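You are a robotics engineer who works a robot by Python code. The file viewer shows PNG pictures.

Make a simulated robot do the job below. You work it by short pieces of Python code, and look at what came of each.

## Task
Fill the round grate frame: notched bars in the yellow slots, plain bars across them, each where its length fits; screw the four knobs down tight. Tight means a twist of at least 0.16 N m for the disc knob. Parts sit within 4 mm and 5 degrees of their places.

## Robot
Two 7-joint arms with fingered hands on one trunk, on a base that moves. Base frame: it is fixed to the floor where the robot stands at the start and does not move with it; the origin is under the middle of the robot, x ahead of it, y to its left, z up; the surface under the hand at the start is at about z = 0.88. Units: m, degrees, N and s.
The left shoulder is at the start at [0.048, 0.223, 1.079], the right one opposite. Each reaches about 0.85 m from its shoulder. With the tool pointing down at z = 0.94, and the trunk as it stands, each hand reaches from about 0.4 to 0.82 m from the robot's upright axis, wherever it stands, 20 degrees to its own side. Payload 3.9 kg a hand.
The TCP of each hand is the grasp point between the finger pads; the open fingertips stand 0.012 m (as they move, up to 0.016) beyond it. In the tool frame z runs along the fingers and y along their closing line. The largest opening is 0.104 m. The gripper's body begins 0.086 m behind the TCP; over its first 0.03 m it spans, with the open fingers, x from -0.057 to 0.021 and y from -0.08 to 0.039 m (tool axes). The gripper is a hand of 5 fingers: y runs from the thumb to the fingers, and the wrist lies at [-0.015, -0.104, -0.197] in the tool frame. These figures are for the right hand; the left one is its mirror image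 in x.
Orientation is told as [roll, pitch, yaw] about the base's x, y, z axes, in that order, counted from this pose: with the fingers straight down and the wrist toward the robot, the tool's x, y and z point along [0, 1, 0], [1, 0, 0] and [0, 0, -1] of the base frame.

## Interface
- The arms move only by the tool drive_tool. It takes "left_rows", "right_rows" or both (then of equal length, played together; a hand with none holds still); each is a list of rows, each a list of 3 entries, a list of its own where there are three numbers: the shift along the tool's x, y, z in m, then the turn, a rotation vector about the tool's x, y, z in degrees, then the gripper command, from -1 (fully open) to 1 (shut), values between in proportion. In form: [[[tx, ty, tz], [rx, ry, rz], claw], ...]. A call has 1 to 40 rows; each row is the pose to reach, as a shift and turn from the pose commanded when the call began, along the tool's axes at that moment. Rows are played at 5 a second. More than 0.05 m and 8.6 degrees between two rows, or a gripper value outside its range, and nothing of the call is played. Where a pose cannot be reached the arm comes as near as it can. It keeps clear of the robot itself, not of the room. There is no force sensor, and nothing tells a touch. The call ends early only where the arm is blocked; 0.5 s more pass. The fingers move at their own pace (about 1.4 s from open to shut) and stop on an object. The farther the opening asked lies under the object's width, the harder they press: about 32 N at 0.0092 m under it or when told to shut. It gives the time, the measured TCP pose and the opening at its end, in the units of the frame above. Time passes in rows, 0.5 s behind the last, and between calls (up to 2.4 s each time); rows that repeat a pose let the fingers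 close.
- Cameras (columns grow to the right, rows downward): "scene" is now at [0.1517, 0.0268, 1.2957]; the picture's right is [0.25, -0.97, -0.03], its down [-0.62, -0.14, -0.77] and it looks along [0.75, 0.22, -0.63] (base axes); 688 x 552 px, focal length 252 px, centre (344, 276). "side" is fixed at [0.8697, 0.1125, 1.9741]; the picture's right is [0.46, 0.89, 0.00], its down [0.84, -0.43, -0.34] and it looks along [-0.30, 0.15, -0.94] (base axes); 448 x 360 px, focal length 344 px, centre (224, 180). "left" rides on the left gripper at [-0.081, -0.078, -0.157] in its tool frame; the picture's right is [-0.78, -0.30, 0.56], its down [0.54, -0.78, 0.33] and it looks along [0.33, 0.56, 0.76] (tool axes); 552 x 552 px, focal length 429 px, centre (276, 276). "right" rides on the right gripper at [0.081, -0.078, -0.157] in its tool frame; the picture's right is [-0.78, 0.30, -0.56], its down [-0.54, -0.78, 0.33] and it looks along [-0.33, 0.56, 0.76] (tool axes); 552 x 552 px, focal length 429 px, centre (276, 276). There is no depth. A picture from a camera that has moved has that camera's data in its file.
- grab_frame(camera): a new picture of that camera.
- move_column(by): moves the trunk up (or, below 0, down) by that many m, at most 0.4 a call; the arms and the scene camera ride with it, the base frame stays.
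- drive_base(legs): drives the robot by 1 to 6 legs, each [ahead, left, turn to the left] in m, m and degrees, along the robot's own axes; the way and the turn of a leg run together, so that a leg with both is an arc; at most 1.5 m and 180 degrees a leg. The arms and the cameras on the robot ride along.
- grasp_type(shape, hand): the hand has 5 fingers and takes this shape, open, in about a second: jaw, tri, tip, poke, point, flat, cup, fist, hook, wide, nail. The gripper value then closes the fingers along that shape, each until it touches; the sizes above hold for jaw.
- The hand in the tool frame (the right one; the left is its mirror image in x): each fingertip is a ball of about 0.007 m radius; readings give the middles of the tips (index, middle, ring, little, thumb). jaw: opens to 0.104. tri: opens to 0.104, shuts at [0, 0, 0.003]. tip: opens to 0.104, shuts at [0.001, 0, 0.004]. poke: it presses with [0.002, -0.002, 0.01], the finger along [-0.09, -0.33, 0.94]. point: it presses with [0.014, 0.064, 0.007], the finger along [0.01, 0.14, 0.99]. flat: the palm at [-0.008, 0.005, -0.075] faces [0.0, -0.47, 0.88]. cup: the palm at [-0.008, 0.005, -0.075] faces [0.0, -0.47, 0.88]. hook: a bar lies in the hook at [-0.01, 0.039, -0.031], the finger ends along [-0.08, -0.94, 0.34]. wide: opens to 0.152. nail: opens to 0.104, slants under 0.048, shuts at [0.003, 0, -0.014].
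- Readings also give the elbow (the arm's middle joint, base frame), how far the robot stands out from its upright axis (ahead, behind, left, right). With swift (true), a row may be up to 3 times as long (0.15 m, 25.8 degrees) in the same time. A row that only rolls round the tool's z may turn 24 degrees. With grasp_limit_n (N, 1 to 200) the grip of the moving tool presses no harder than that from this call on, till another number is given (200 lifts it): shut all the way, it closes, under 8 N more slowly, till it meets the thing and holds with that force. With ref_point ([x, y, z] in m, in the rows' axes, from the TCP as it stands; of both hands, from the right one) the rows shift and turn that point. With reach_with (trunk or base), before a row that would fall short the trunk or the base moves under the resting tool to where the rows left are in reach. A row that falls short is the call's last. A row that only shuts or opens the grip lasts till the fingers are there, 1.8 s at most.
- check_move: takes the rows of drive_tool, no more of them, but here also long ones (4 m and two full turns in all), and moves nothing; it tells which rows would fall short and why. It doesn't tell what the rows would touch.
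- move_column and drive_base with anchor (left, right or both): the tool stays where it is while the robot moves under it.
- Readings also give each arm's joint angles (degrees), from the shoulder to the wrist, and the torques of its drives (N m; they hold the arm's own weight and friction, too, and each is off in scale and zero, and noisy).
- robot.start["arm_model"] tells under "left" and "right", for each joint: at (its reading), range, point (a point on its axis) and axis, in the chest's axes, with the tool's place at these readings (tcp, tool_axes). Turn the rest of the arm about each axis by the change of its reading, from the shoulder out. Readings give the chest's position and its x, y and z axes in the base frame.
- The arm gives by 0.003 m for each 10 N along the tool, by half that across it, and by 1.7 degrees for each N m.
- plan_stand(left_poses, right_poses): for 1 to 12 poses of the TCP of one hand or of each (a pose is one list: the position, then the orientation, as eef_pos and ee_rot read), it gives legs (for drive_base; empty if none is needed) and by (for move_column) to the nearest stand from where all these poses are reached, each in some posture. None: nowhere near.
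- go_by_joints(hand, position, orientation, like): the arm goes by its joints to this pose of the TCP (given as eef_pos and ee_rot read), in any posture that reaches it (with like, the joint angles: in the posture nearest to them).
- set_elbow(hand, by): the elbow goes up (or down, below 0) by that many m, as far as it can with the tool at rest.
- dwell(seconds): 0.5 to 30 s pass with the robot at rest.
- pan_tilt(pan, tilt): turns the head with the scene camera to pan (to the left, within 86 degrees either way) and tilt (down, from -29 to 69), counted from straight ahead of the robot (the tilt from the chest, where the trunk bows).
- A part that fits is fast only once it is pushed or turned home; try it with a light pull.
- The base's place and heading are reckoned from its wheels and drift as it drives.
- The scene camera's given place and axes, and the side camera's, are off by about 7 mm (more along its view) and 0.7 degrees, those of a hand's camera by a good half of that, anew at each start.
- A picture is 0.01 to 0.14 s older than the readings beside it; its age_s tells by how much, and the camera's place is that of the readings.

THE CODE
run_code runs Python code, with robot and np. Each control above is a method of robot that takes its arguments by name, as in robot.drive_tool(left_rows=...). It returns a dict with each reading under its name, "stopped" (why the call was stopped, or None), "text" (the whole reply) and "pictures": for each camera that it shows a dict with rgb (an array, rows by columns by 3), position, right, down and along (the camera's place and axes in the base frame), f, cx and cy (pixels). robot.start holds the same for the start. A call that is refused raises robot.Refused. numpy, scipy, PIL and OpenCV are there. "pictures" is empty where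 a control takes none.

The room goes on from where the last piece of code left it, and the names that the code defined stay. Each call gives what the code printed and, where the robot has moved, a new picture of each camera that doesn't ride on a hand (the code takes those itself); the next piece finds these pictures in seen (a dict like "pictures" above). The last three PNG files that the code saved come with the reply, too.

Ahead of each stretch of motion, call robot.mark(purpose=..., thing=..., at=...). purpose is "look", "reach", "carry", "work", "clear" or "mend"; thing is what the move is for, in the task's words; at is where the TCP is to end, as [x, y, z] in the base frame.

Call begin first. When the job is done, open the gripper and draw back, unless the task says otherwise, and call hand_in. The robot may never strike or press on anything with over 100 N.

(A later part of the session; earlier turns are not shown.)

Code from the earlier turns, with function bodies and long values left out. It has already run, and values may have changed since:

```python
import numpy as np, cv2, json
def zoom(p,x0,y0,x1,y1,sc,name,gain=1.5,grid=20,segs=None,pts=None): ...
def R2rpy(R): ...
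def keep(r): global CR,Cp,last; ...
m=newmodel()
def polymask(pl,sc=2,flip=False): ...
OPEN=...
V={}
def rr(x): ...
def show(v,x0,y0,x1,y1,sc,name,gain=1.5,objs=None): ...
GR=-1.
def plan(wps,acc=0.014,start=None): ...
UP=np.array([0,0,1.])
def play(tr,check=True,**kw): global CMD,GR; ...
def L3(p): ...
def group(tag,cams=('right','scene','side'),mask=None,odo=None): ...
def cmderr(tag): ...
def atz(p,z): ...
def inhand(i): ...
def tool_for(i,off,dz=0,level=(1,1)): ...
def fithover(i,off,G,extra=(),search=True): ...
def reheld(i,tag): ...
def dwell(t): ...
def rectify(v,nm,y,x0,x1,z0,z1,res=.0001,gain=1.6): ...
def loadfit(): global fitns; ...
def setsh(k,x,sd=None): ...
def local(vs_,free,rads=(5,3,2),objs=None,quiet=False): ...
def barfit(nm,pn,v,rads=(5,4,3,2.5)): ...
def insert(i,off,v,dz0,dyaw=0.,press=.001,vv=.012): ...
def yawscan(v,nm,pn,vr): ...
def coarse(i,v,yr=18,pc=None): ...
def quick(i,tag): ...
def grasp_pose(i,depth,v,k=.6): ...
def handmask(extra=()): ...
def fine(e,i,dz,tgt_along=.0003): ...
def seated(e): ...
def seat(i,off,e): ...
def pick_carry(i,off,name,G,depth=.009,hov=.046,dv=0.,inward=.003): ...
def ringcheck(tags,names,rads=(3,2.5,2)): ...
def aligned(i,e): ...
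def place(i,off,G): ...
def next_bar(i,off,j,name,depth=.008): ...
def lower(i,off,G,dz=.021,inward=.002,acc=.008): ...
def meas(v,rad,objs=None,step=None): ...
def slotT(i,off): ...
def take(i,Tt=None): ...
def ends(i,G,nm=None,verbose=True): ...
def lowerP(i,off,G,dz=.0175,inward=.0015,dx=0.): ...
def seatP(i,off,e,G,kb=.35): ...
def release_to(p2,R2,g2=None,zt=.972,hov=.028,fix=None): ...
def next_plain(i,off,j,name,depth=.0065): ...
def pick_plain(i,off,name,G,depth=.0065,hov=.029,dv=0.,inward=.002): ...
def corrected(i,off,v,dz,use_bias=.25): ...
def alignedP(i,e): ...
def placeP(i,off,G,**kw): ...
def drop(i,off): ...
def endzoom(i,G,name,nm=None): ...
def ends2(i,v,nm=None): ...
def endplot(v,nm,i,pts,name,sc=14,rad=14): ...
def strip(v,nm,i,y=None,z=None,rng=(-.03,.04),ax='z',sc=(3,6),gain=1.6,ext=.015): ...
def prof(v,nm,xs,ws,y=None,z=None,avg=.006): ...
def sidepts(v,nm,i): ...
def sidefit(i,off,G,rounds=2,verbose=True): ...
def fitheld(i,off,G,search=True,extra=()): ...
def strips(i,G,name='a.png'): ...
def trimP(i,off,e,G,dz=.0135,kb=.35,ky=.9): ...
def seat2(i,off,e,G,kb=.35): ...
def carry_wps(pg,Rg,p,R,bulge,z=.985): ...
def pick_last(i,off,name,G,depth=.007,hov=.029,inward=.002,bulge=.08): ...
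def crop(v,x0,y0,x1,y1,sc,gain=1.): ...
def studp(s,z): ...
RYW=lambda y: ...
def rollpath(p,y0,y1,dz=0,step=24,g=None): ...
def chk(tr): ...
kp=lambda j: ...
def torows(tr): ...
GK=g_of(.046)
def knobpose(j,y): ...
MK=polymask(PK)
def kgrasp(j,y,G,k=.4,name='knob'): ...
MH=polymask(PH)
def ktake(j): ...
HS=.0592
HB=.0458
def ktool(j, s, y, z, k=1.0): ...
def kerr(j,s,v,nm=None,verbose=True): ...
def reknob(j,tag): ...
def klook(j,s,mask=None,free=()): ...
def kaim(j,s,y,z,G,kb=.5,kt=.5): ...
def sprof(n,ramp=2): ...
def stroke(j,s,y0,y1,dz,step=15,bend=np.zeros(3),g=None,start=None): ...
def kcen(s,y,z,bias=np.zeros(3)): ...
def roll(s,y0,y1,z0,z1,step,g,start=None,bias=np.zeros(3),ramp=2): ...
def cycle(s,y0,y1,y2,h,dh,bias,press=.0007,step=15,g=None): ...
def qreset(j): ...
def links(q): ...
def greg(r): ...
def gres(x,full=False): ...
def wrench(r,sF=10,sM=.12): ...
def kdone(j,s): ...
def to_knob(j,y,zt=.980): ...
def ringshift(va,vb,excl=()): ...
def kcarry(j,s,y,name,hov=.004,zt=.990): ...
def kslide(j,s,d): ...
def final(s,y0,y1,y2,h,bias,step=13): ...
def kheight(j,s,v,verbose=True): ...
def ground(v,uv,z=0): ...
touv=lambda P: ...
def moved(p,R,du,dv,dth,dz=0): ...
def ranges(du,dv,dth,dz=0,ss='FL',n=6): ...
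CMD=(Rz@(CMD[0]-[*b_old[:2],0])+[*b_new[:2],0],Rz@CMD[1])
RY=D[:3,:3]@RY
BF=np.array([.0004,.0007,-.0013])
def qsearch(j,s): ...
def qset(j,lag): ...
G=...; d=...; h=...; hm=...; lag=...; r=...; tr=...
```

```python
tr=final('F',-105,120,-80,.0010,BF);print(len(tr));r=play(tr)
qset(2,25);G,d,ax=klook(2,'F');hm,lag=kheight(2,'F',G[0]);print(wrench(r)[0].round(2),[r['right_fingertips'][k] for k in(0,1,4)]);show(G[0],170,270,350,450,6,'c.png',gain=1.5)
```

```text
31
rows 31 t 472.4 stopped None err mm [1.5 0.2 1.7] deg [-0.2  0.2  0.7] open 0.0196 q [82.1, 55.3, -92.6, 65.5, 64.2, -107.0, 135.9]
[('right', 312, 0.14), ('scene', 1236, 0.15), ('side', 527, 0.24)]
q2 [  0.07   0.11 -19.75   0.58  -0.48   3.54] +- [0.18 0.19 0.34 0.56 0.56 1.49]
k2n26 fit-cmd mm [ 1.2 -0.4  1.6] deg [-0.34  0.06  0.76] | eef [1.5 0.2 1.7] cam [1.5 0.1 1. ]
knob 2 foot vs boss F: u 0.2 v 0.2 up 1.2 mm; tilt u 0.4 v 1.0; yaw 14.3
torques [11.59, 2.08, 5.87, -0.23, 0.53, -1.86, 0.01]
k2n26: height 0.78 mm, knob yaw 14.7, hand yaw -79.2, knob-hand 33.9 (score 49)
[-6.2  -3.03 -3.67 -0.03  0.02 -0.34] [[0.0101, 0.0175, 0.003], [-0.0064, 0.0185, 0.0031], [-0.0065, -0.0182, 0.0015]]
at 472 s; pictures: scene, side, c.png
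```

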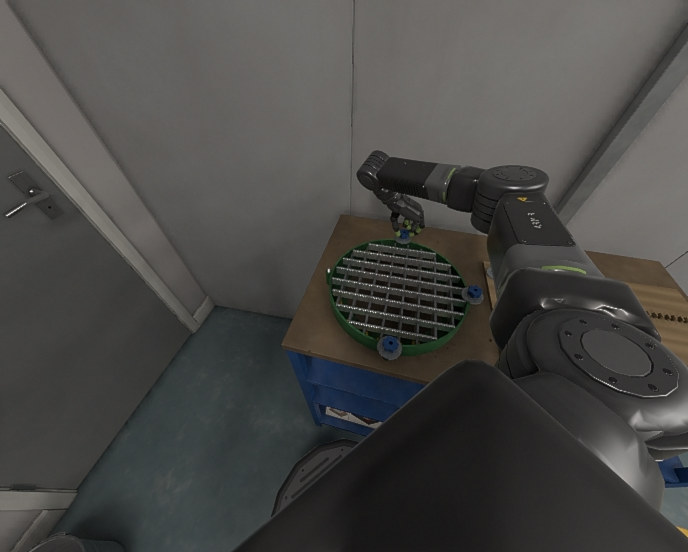

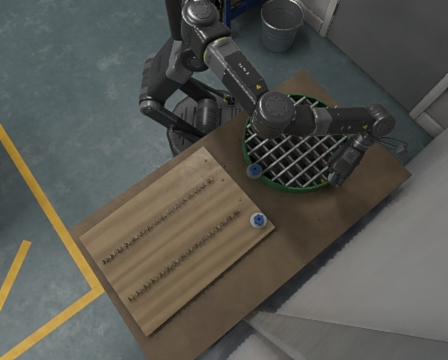

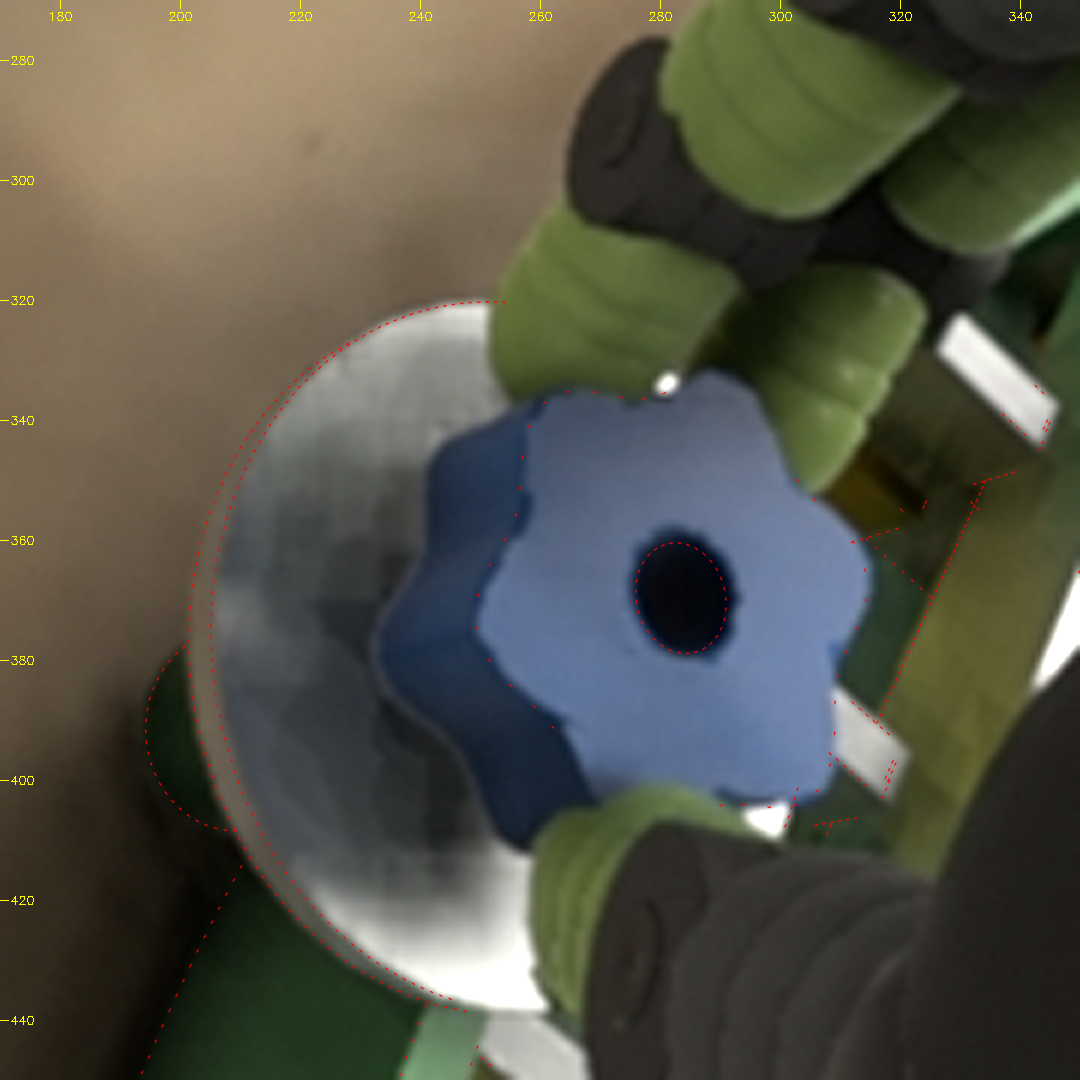

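```python
tr=to_knob(3,60);pk=tr[-1][0];Rk=tr[-1][1];print(len(tr))
for y1,y0 in((195,-45),(180,-45)):
    ps,Rs_=kcen('L',y1,HB+.005)
    print(y1,y0,chk(tr[1::3]+[tr[-1],(atz(pk,.995),Rk,GR),(atz(ps,.995),Rs_,GR),(ps,Rs_,GR)]+roll('L',y1,y0,HB+.005,HB,22,GR,ramp=0)))
robot.mark(purpose='reach',thing='fourth knob',at=L3(pk));r=play(tr);kdone(2,'F');print('tips',[r['right_fingertips'][j] for j in(0,1,4)],wrench(r)[0].round(2))
v=ktake(3);show(v,0,0,552,552,2,'c.png',gain=1.3)
```

```text
28
195 -45 every row is in reach
180 -45 every row is in reach
rows 28 t 481.1 stopped None err mm [-0.  -0.6  1.8] deg [ 0.1 -0.   0.3] open 0.0267 q [100.8, 114.1, -116.5, 75.8, 125.5, -52.4, -67.1]
tips [[0.0092, 0.0208, 0.0047], [-0.0095, 0.0188, 0.0031], [0.0008, -0.0212, 0.0029]] [-0.48  1.48 -1.31 -0.02  0.07 -0.  ]
[('right', 414, 0.37)]
gk3 fit-cmd mm [ 1.6 -0.9  1.1] deg [ 0.01 -0.15  0.34] | eef [-0.  -0.6  1.8] cam [ 0.2 -0.   0.9]
k3 [134.1  241.05   0.     0.     0.    -1.34] +- [0.14 0.1  0.   0.   0.   1.01]
in hand [ -2.77   0.07 -20.57   0.01   0.1   28.44]
at 481 s; pictures: scene, side, c.png
```

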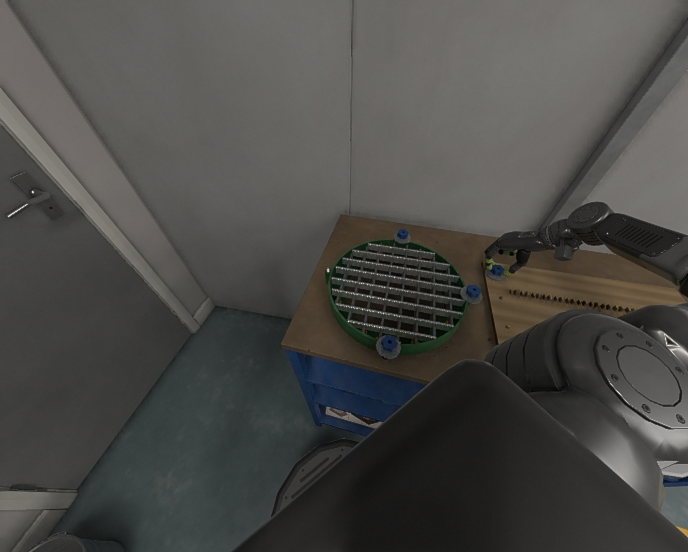

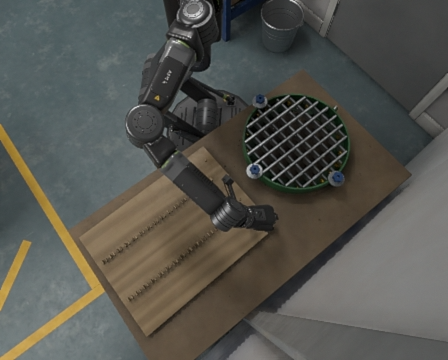

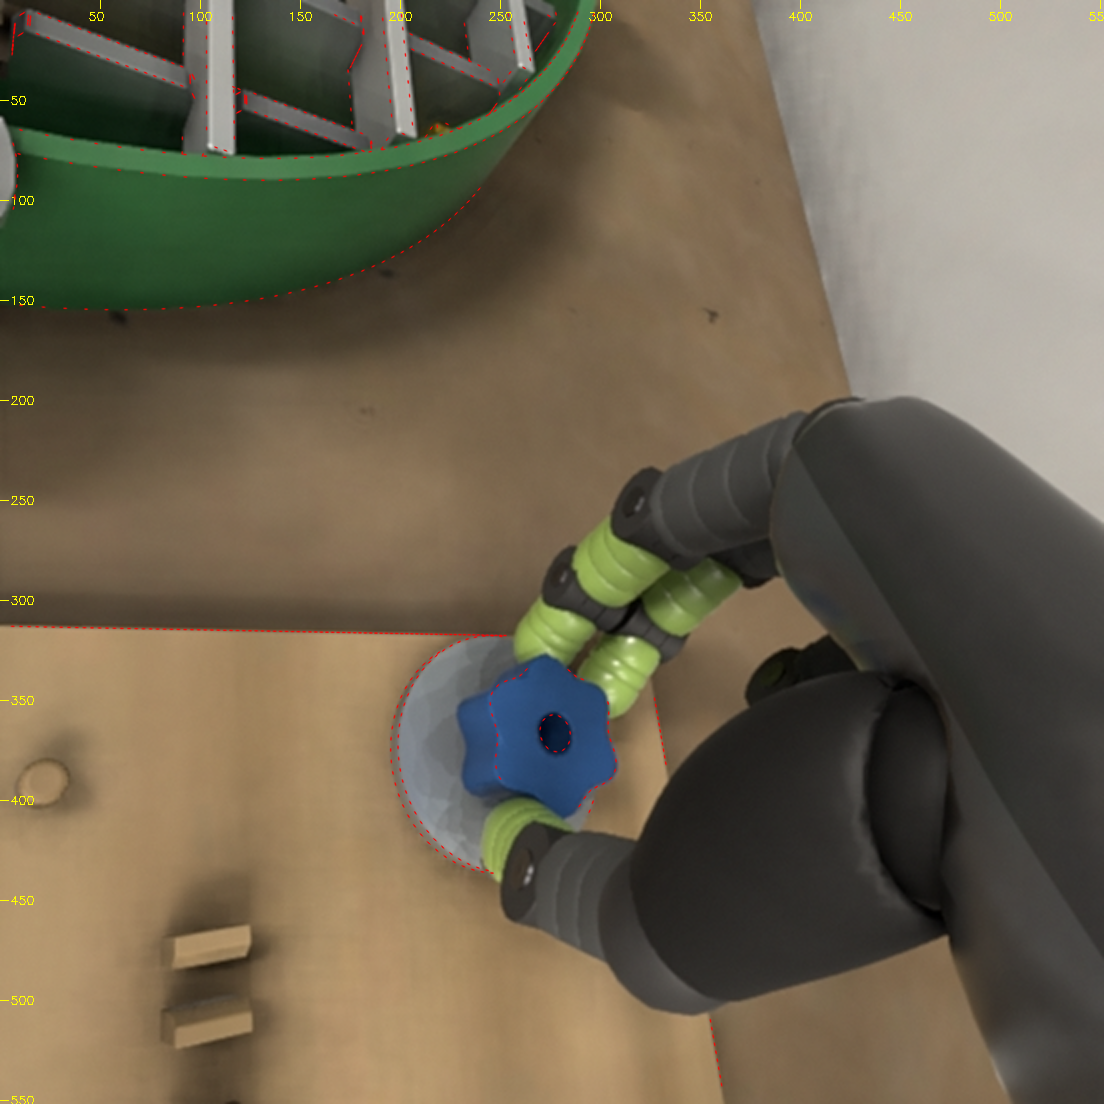

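```python
G,d,ax=kcarry(3,'L',195,'fourth knob');show(G[0],0,100,552,552,2,'a.png',gain=1.3);show(G[0],170,270,350,450,6,'c.png',gain=1.3)
```

```text
rows 26 t 487.4 stopped None err mm [-1.5 -3.4  0.9] deg [-0.1 -0.3  0.3] open 0.0252 q [90.4, 37.7, -105.1, 59.8, 127.1, -99.6, -127.2]
tips [[0.0092, 0.0208, 0.0047], [-0.0098, 0.0194, 0.004], [0.0, -0.0202, 0.0022]] [0.4955, 0.5011, 1.2282]
[('right', 1306, 0.32), ('scene', 1025, 0.16), ('side', 952, 0.27)]
q3 [ -3.49   0.09 -20.82  -0.3    0.88  29.57] +- [0.17 0.2  0.33 0.42 0.53 1.35]
k3n27 fit-cmd mm [-1.9 -2.6  0.8] deg [ 0.02 -0.37  0.49] | eef [-1.5 -3.4  0.9] cam [-0.1 -1.8  1.1]
knob 3 foot vs boss L: u -2.0 v -2.9 up 17.9 mm; tilt u -1.2 v 0.4; yaw 15.1
torques [16.79, 0.36, 8.03, -0.52, 0.48, -0.67, 0.08]
at 487 s; pictures: scene, side, a.png, c.png
```

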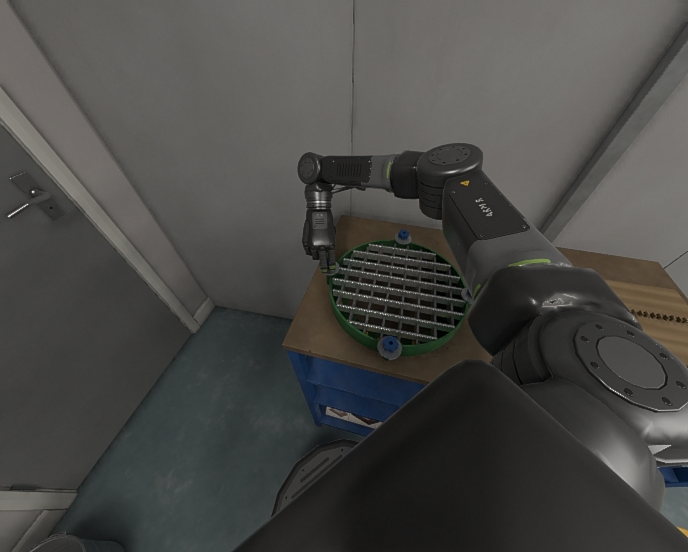

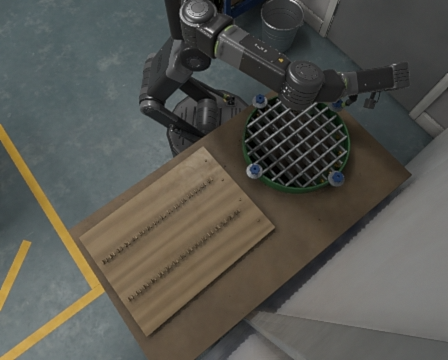

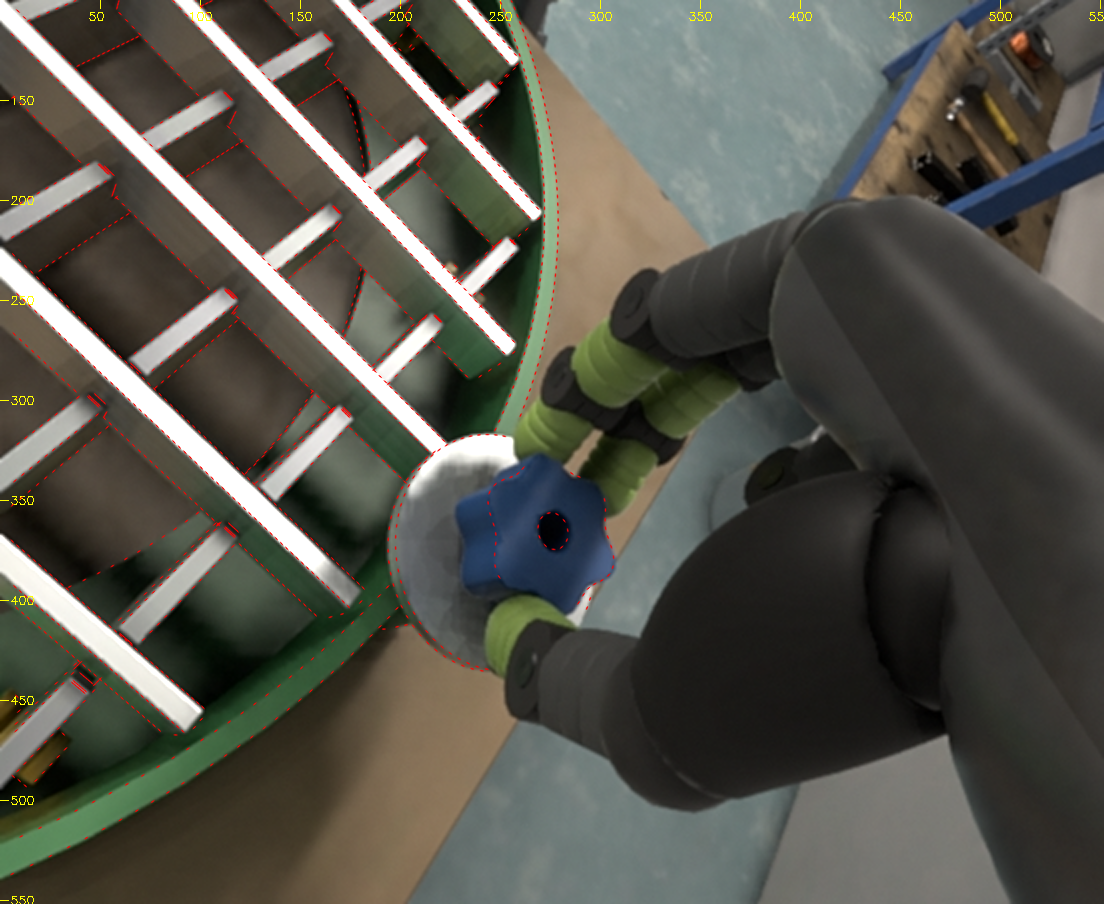

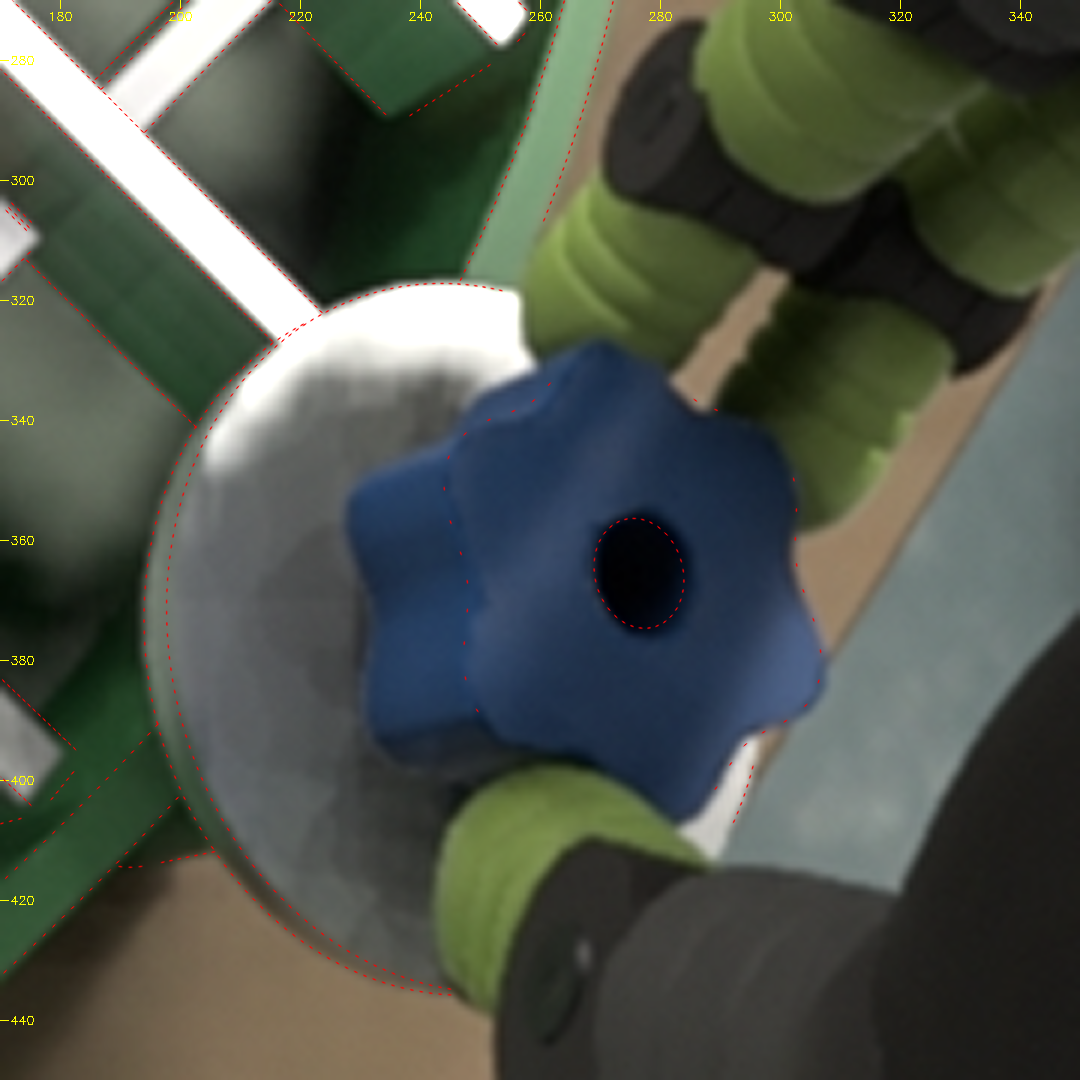

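```python
p,R=kaim(3,'L',195,HS+.0008,G,kb=.6)
r=play(plan([dict(p=p+UP*.002,R=R,v=.004,b=.001),dict(p=p,v=.003)],acc=.004))
G,d,ax=klook(3,'L');print(wrench(r)[0].round(2))
```

```text
rows 2 t 488.3 stopped None err mm [-0.5 -1.7  0.1] deg [0.1 0.2 0.3] open 0.0252 q [89.7, 37.1, -104.8, 58.3, 127.3, -99.8, -128.3]
[('right', 1317, 0.35), ('scene', 1006, 0.16), ('side', 959, 0.27)]
q3 [ -3.38   0.09 -20.92  -0.31   0.82  29.45] +- [0.17 0.21 0.33 0.43 0.48 1.38]
k3n28 fit-cmd mm [-2.4 -2.4  0.5] deg [ 0.22 -0.06  0.5 ] | eef [-0.5 -1.7  0.1] cam [-0.7 -0.4  0.8]
knob 3 foot vs boss L: u -1.3 v -0.4 up 14.2 mm; tilt u -0.5 v -0.0; yaw 14.9
torques [15.74, -0.63, 7.91, -0.63, 0.46, -0.74, -0.04]
[-0.65  0.01 -1.9  -0.04 -0.02  0.1 ]
at 488 s; pictures: scene, side
```

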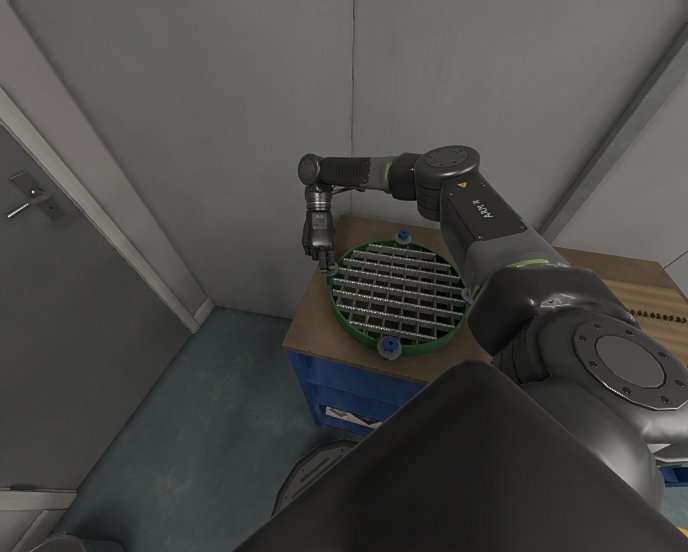

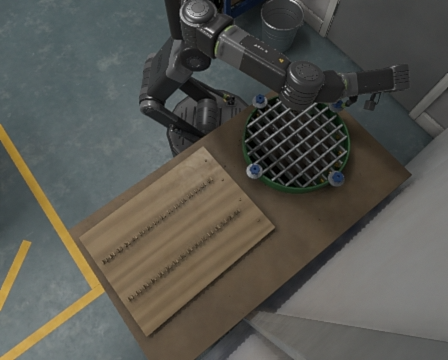

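```python
p1=CMD[0]-RY@[d[0],d[1],0]*.9
tr=[(p1-UP*.0005,CMD[1],GR)]+plan([dict(p=p1-UP*(d[2]-.0036),v=.004)],acc=.004,start=(p1-UP*.0005,CMD[1],GR))
r=play(tr);G,d,ax=klook(3,'L');hm,lag=kheight(3,'L',G[0]);print(wrench(r)[0].round(2))
assert d[2]<.006 and np.hypot(*d[:2])<.0015
tr=stroke(3,'L',195,-45,-.0010,bend=np.array([.0015,.0012,0]));print(len(tr),chk(tr))
robot.mark(purpose='work',thing='fourth knob',at=L3(tr[-1][0]));r=play(tr)
G,d,ax=klook(3,'L');hm,lag=kheight(3,'L',G[0]);print(wrench(r)[0].round(2));show(G[0],0,100,552,552,2,'c.png',gain=1.3);print(r['right_elbow'],r["right joints allow a turn about the tool's z of"])
```

```text
rows 4 t 489.4 stopped None err mm [-1.3 -1.7  1. ] deg [0.1 0.3 0.3] open 0.0256 q [88.5, 36.4, -104.6, 56.8, 126.9, -99.5, -129.2]
[('right', 1330, 0.36), ('scene', 982, 0.16), ('side', 961, 0.27)]
q3 [ -3.8    0.58 -20.6    0.12   0.02  28.2 ] +- [0.17 0.21 0.33 0.42 0.49 1.32]
k3n29 fit-cmd mm [-2.4 -1.8  1.2] deg [ 0.15 -0.    0.49] | eef [-1.3 -1.7  1. ] cam [-2.8 -0.6  1.8]
knob 3 foot vs boss L: u -0.5 v 0.0 up 4.6 mm; tilt u 0.5 v -0.2; yaw 13.7
torques [15.34, 0.18, 7.16, -0.88, 0.1, -0.28, 0.01]
k3n29: height 5.05 mm, knob yaw 14.3, hand yaw -164.5, knob-hand -1.2 (score 55)
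[ 0.68  0.87 -4.2  -0.03 -0.04 -0.02]
18 every row is in reach
rows 18 t 493.4 stopped None err mm [-1.2 -1.5  0.3] deg [-0.  -0.3 -0.2] open 0.0256 q [91.2, 37.5, -106.5, 95.2, 71.0, -106.5, 150.6]
[('right', 868, 0.46), ('scene', 976, 0.16), ('side', 952, 0.26)]
q3 [ -5.4   -0.32 -19.82  -0.71  -1.14  29.76] +- [0.15 0.17 0.34 0.4  0.65 1.32]
k3n30 fit-cmd mm [-2.3 -2.8  0.8] deg [-0.05 -0.37 -0.02] | eef [-1.2 -1.5  0.3] cam [-1.1 -1.1  1.7]
knob 3 foot vs boss L: u -0.5 v 0.3 up 4.0 mm; tilt u 0.7 v 1.0; yaw 14.7
torques [12.38, 1.16, 6.31, 0.04, 0.38, -1.71, -0.08]
k3n30: height 3.26 mm, knob yaw 13.3, hand yaw -45.0, knob-hand -1.7 (score 72)
[-1.18 -5.68 -4.27 -0.03 -0.05 -0.11]
[0.4944, 0.5022, 1.234] [30.0, -120.0]
at 493 s; pictures: scene, side, c.png
```

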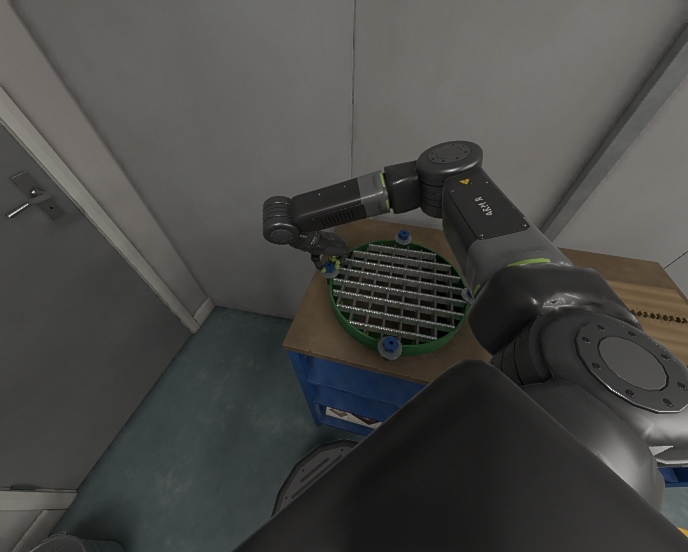

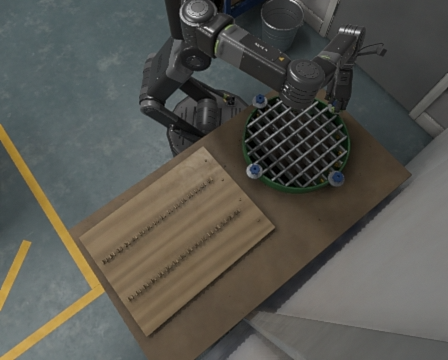

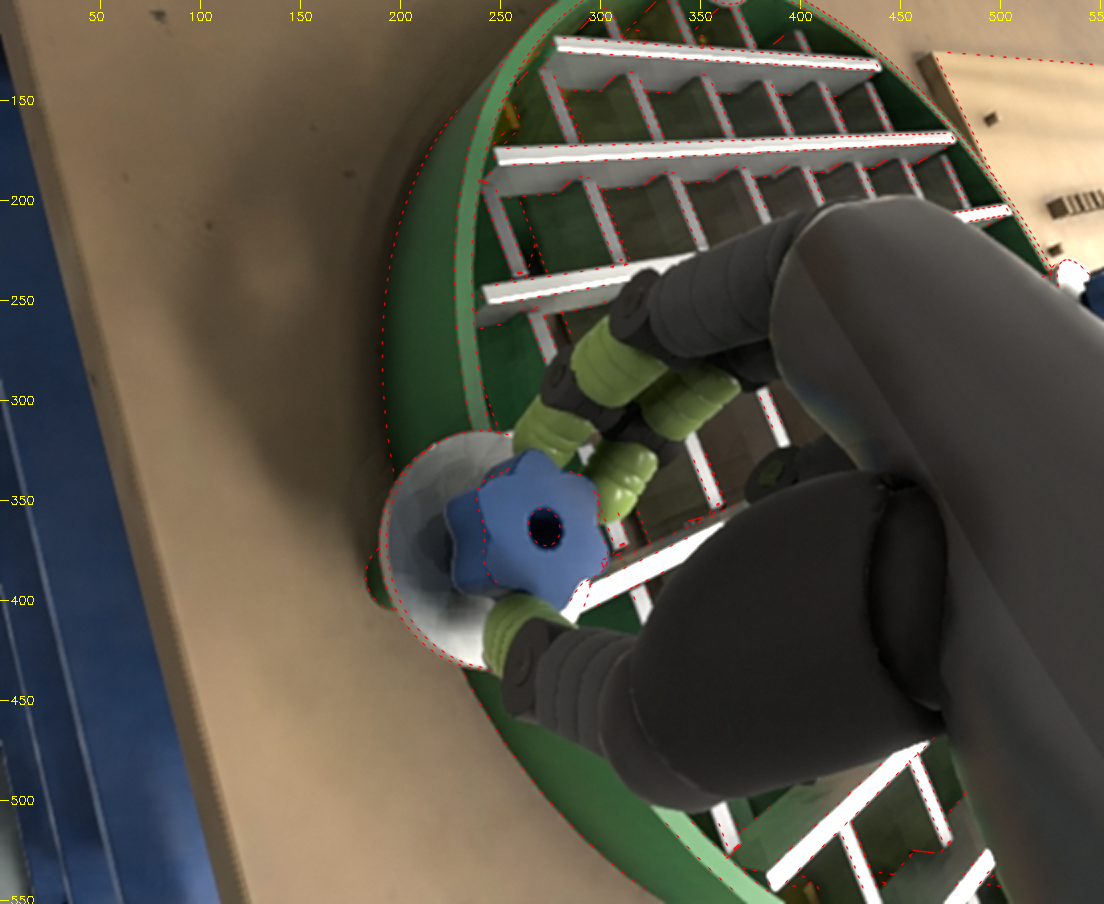

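```python
BL=np.array([.0020,.0018,-.0011]);h=.0031
for n in range(3):
    tr=cycle('L',-45,195,-45,h,.0008,BL,press=.0002);r=play(tr);h0=hm
    qset(3,lag+2);G,d,ax=klook(3,'L');hm,lag=kheight(3,'L',G[0]);print(wrench(r)[0].round(2));h-=.00083
    if not .0004<h0-hm<.0013:print('look');break
```

```text
rows 33 t 502.8 stopped None err mm [-1.9 -1.4  0.5] deg [ 0.1 -0.3 -0. ] open 0.0265 q [88.9, 37.4, -103.9, 94.1, 68.9, -107.5, 149.3]
[('right', 858, 0.47), ('scene', 978, 0.16), ('side', 943, 0.27)]
q3 [ -1.22  -0.19 -19.63   0.17  -1.5  -25.58] +- [0.15 0.17 0.37 0.66 0.48 1.44]
k3n31 fit-cmd mm [-2.1 -2.1  0.9] deg [-0.03 -0.38  0.28] | eef [-1.9 -1.4  0.5] cam [-2.1 -0.4  1.2]
knob 3 foot vs boss L: u -0.5 v 0.3 up 3.1 mm; tilt u 1.0 v 0.8; yaw 19.7
torques [13.3, 3.11, 6.36, -0.4, 0.05, -1.65, -0.1]
k3n31: height 2.33 mm, knob yaw 19.5, hand yaw -44.7, knob-hand 4.2 (score 71)
[ 0.64 -5.25 -3.68 -0.01  0.04 -0.03]
rows 33 t 512.3 stopped None err mm [-1.5 -1.5  1.7] deg [ 0.2 -0.4 -0. ] open 0.0245 q [89.8, 37.8, -103.9, 94.9, 69.3, -107.9, 149.5]
[('right', 859, 0.47), ('scene', 974, 0.17), ('side', 946, 0.27)]
q3 [ -1.34  -0.91 -19.6    0.46  -1.34 -18.24] +- [0.15 0.17 0.34 0.58 0.52 1.12]
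k3n32 fit-cmd mm [-1.6 -2.6  1. ] deg [ 0.17 -0.48  0.28] | eef [-1.5 -1.5  1.7] cam [-1.8 -0.3  2.5]
knob 3 foot vs boss L: u -0.5 v 0.3 up 2.4 mm; tilt u 0.5 v 0.9; yaw 27.0
torques [13.43, 1.99, 7.48, 0.23, 0.16, -1.8, -0.07]
k3n32: height 1.66 mm, knob yaw 26.5, hand yaw -44.7, knob-hand 11.2 (score 72)
[-1.1  -5.5  -1.91  0.01 -0.04 -0.06]
rows 33 t 522.0 stopped None err mm [-2.5 -1.1  0.9] deg [ 0.2 -0.1  0.1] open 0.0263 q [89.2, 37.6, -103.8, 94.3, 69.3, -107.6, 149.2]
[('right', 890, 0.45), ('scene', 965, 0.16), ('side', 949, 0.27)]
q3 [ -1.91   0.16 -19.     0.72  -0.87 -15.43] +- [0.15 0.18 0.37 0.62 0.58 1.26]
k3n33 fit-cmd mm [-2.6 -2.5  0.4] deg [ 0.05 -0.11  0.28] | eef [-2.5 -1.1  0.9] cam [-1.3 -1.6  1.3]
knob 3 foot vs boss L: u -0.5 v 0.3 up 1.6 mm; tilt u 0.3 v 1.0; yaw 29.9
torques [13.79, 1.35, 6.98, -0.91, -0.35, -1.64, 0.02]
k3n33: height 0.99 mm, knob yaw 29.6, hand yaw -44.7, knob-hand 14.3 (score 68)
[ 1.5  -3.53 -2.9  -0.06 -0.03 -0.09]
at 522 s; pictures: scene, side
```

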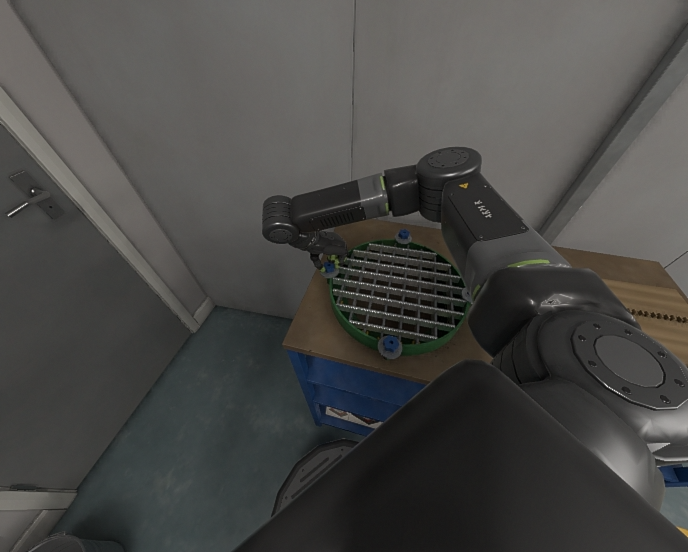

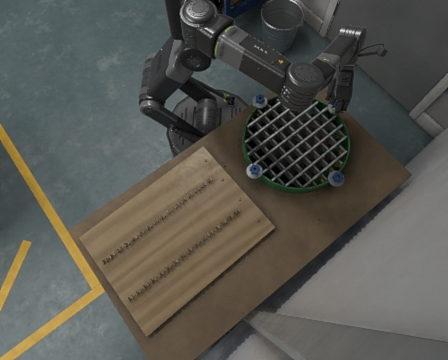

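```python
tr=final('L',-45,135,-30,.0006,BL);print(len(tr));r=play(tr)
qset(3,40);G,d,ax=klook(3,'L');hm,lag=kheight(3,'L',G[0]);print(wrench(r)[0].round(2),[r['right_fingertips'][k] for k in(0,1,4)]);show(G[0],170,270,350,450,6,'c.png',gain=1.5)
```

```text
27
rows 27 t 530.5 stopped None err mm [-2.2 -0.8  1.5] deg [-0.1 -0.4  0.8] open 0.0206 q [84.2, 41.8, -97.5, 101.1, 57.6, -107.0, 135.8]
[('right', 561, 0.31), ('scene', 975, 0.16), ('side', 880, 0.27)]
q3 [ -1.47  -0.24 -19.52   0.36   0.02  15.86] +- [0.15 0.16 0.31 0.5  0.55 1.41]
k3n34 fit-cmd mm [-2.4 -1.8  1.5] deg [-0.11 -0.4   1.  ] | eef [-2.2 -0.8  1.5] cam [-1.8 -0.3  3. ]
knob 3 foot vs boss L: u -0.9 v 0.7 up 1.5 mm; tilt u -0.7 v 0.2; yaw 16.9
torques [13.92, 2.89, 7.92, -0.75, -0.62, -1.56, 0.2]
k3n34: height 0.35 mm, knob yaw 14.4, hand yaw -29.0, knob-hand 43.4 (score 70)
[ 1.99 -2.85 -2.07 -0.02 -0.03 -0.29] [[0.0089, 0.0178, 0.0027], [-0.0084, 0.0187, 0.0034], [-0.0082, -0.0169, 0.0024]]
at 531 s; pictures: scene, side, c.png
```

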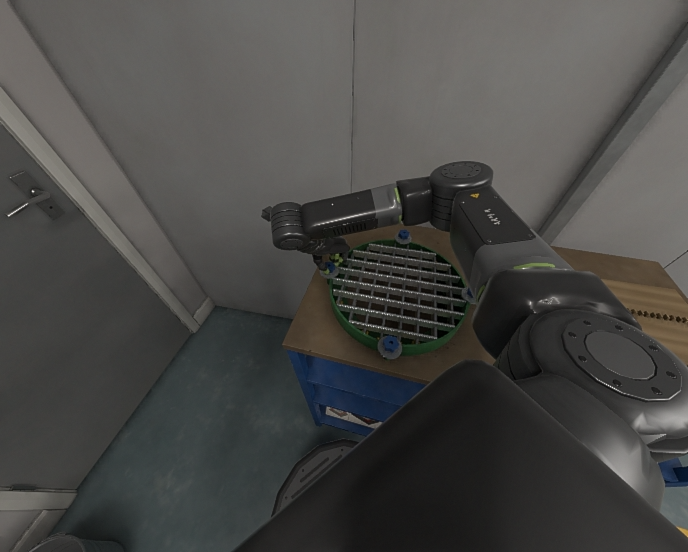

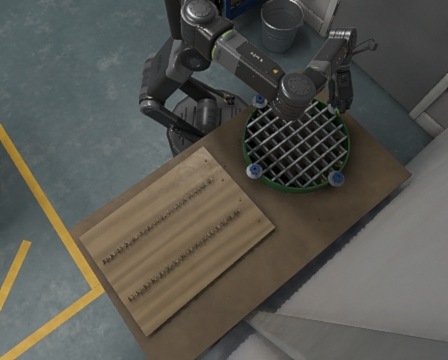

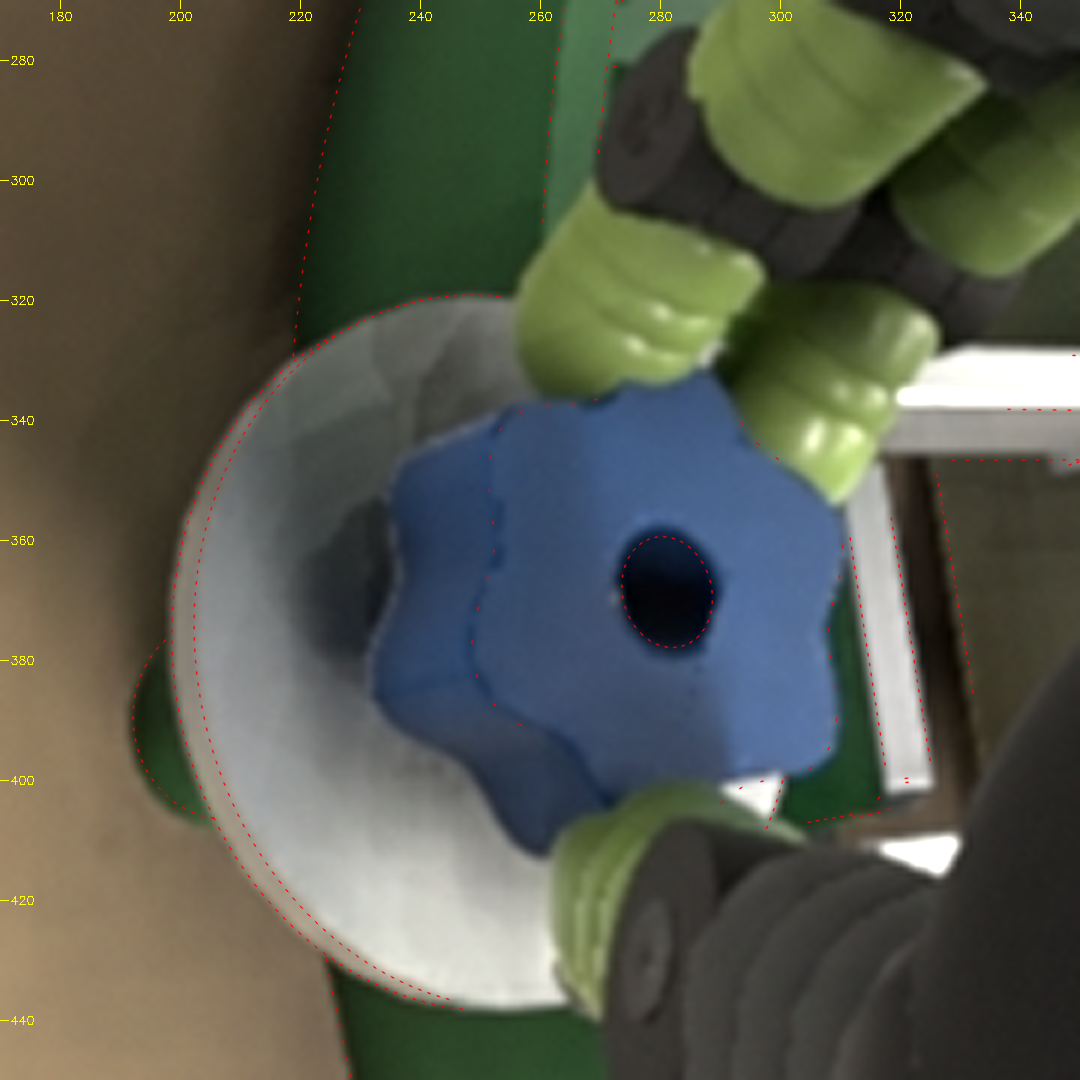

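```python
robot.mark(purpose='clear',thing='fourth knob',at=L3(CMD[0]+UP*.12))
y_a=R2rpy(m.tool(G[0])[:3,:3])[2];w_a=wrench(last)[0]
r=play([(CMD[0],CMD[1],GK)])
G,d,ax=klook(3,'L',mask=MK|MH);hm,lag=kheight(3,'L',G[0]);y_b=R2rpy(m.tool(G[0])[:3,:3])[2];w_b=wrench(r)[0]
print('spring-back deg',y_a-y_b,'-> N m',(y_a-y_b)/1.7,'wrench',w_a.round(2),w_b.round(2));show(G[0],170,270,350,450,6,'c.png',gain=1.5)
```

```text
rows 1 t 532.3 stopped None err mm [-2.3 -2.6  0.2] deg [-0.3  0.   0.4] open 0.0464 q [84.6, 41.7, -98.5, 100.8, 58.3, -106.3, 136.2]
[('right', 554, 0.34), ('scene', 976, 0.16), ('side', 875, 0.27)]
q3 [ -3.06  -0.84 -18.8    1.26   0.12  15.41] +- [0.16 0.18 0.29 0.48 0.54 1.1 ]
k3n35 fit-cmd mm [-2.  -3.6  0.7] deg [-0.29 -0.02  0.69] | eef [-2.3 -2.6  0.2] cam [-1.3 -2.5  0.7]
knob 3 foot vs boss L: u -0.7 v 0.5 up 1.4 mm; tilt u -1.2 v 0.5; yaw 16.1
torques [14.07, 0.83, 8.4, 0.37, -0.59, -0.75, -0.02]
k3n35: height 0.60 mm, knob yaw 13.9, hand yaw -29.3, knob-hand 43.2 (score 65)
spring-back deg 0.3154355502494113 -> N m 0.18555032367612428 wrench [ 1.99 -2.85 -2.07 -0.02 -0.03 -0.29] [-0.29 -0.54 -2.23  0.01 -0.07  0.04]
at 532 s; pictures: scene, side, c.png
```

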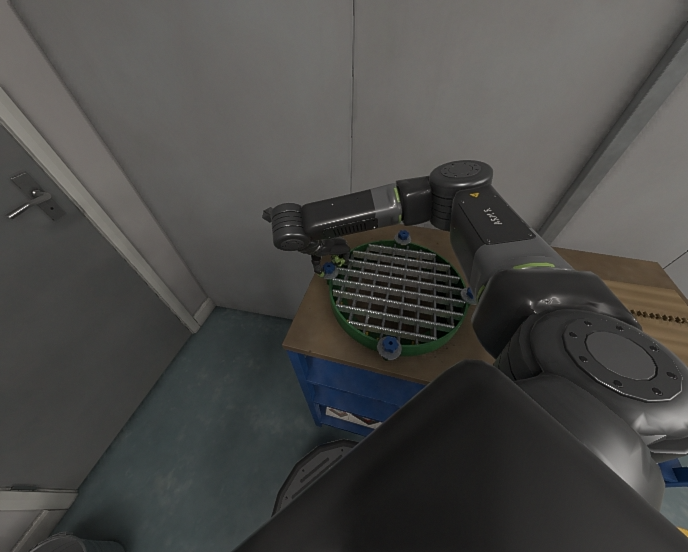

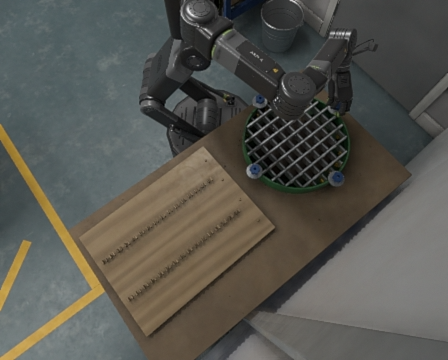

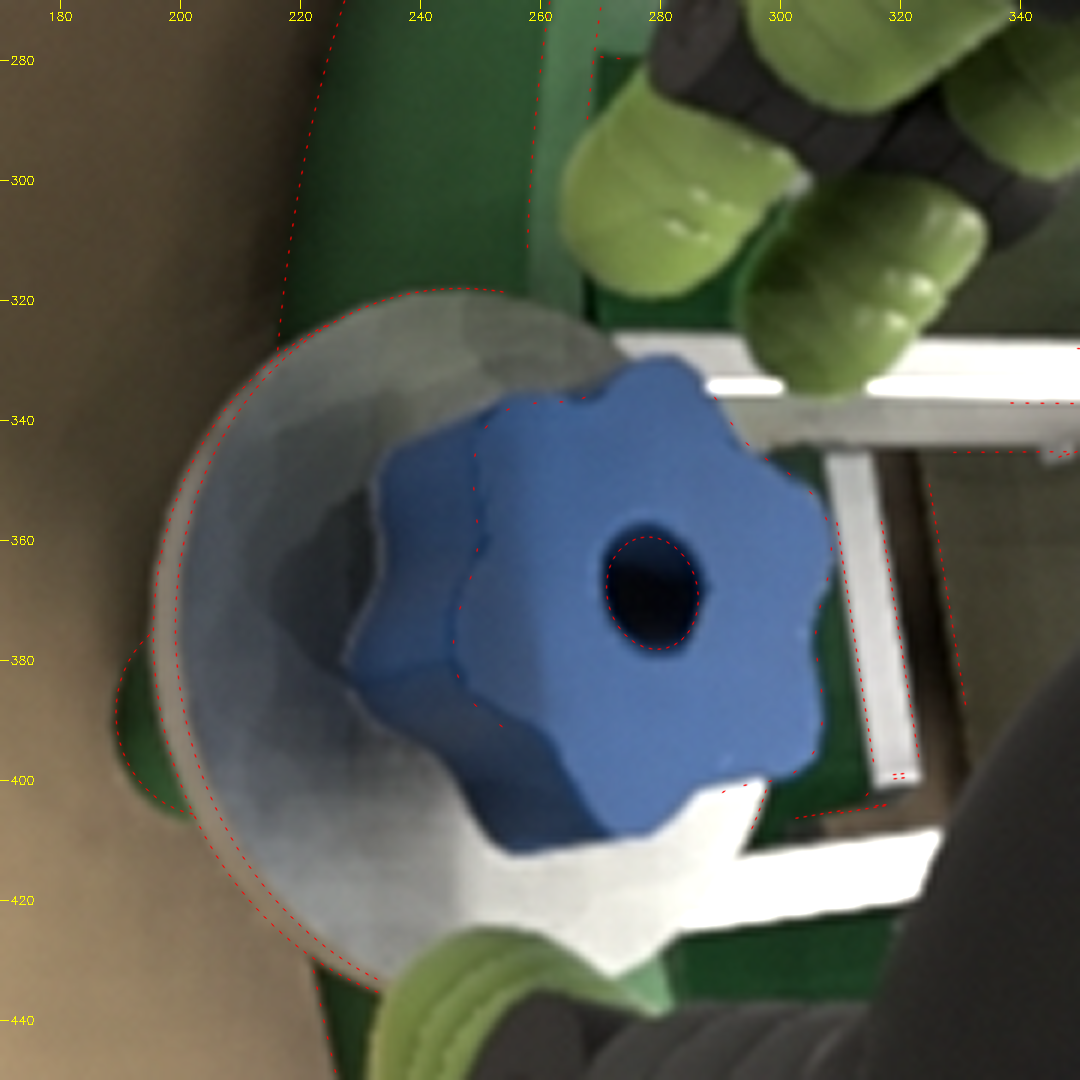

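```python
p,R=CMD;pe=atz(p+RY@[-.12,.02,0],1.09)
tr=plan([dict(p=p+UP*.025,v=.018,b=0),dict(p=atz(p,1.02),v=.03,g=0.),dict(p=pe,R=RYW(0),g=-1.,v=.035)],acc=.010)
print(len(tr),chk(tr))
robot.mark(purpose='clear',thing='fourth knob',at=L3(pe));r=play(tr);kdone(3,'L')
G=group('end',mask=polymask(OPEN));local(G,[],rads=(4,3,2));cmderr('end')
show(G[0],0,0,552,552,2,'a.png',gain=1.3);zoom(G[1],300,205,500,375,6,'b.png',gain=1.7,grid=20);zoom(G[2],230,75,365,205,8,'c.png',gain=1.5,grid=20)
print(ringshift(V['hk0','side'] if False else dict(V['hk0','side']),G[2],excl=[lambda X,Y:(X<-.02)]))
```

```text
10 every row is in reach
rows 10 t 535.5 stopped None err mm [-3.  -1.2  1.2] deg [-0.1 -0.1  0.1] open 0.1038 q [116.7, 35.8, -108.1, 123.3, 78.7, -101.4, 130.2]
[('right', 570, 0.24), ('scene', 1168, 0.16), ('side', 1077, 0.27)]
end fit-cmd mm [-1.6 -3.4  0.7] deg [-0.21 -0.06  0.23] | eef [-3.  -1.2  1.2] cam [-1.6 -2.2  1.9]
[-0.0082 -0.171  -0.0117]
at 536 s; pictures: scene, side, a.png, b.png, c.png
```

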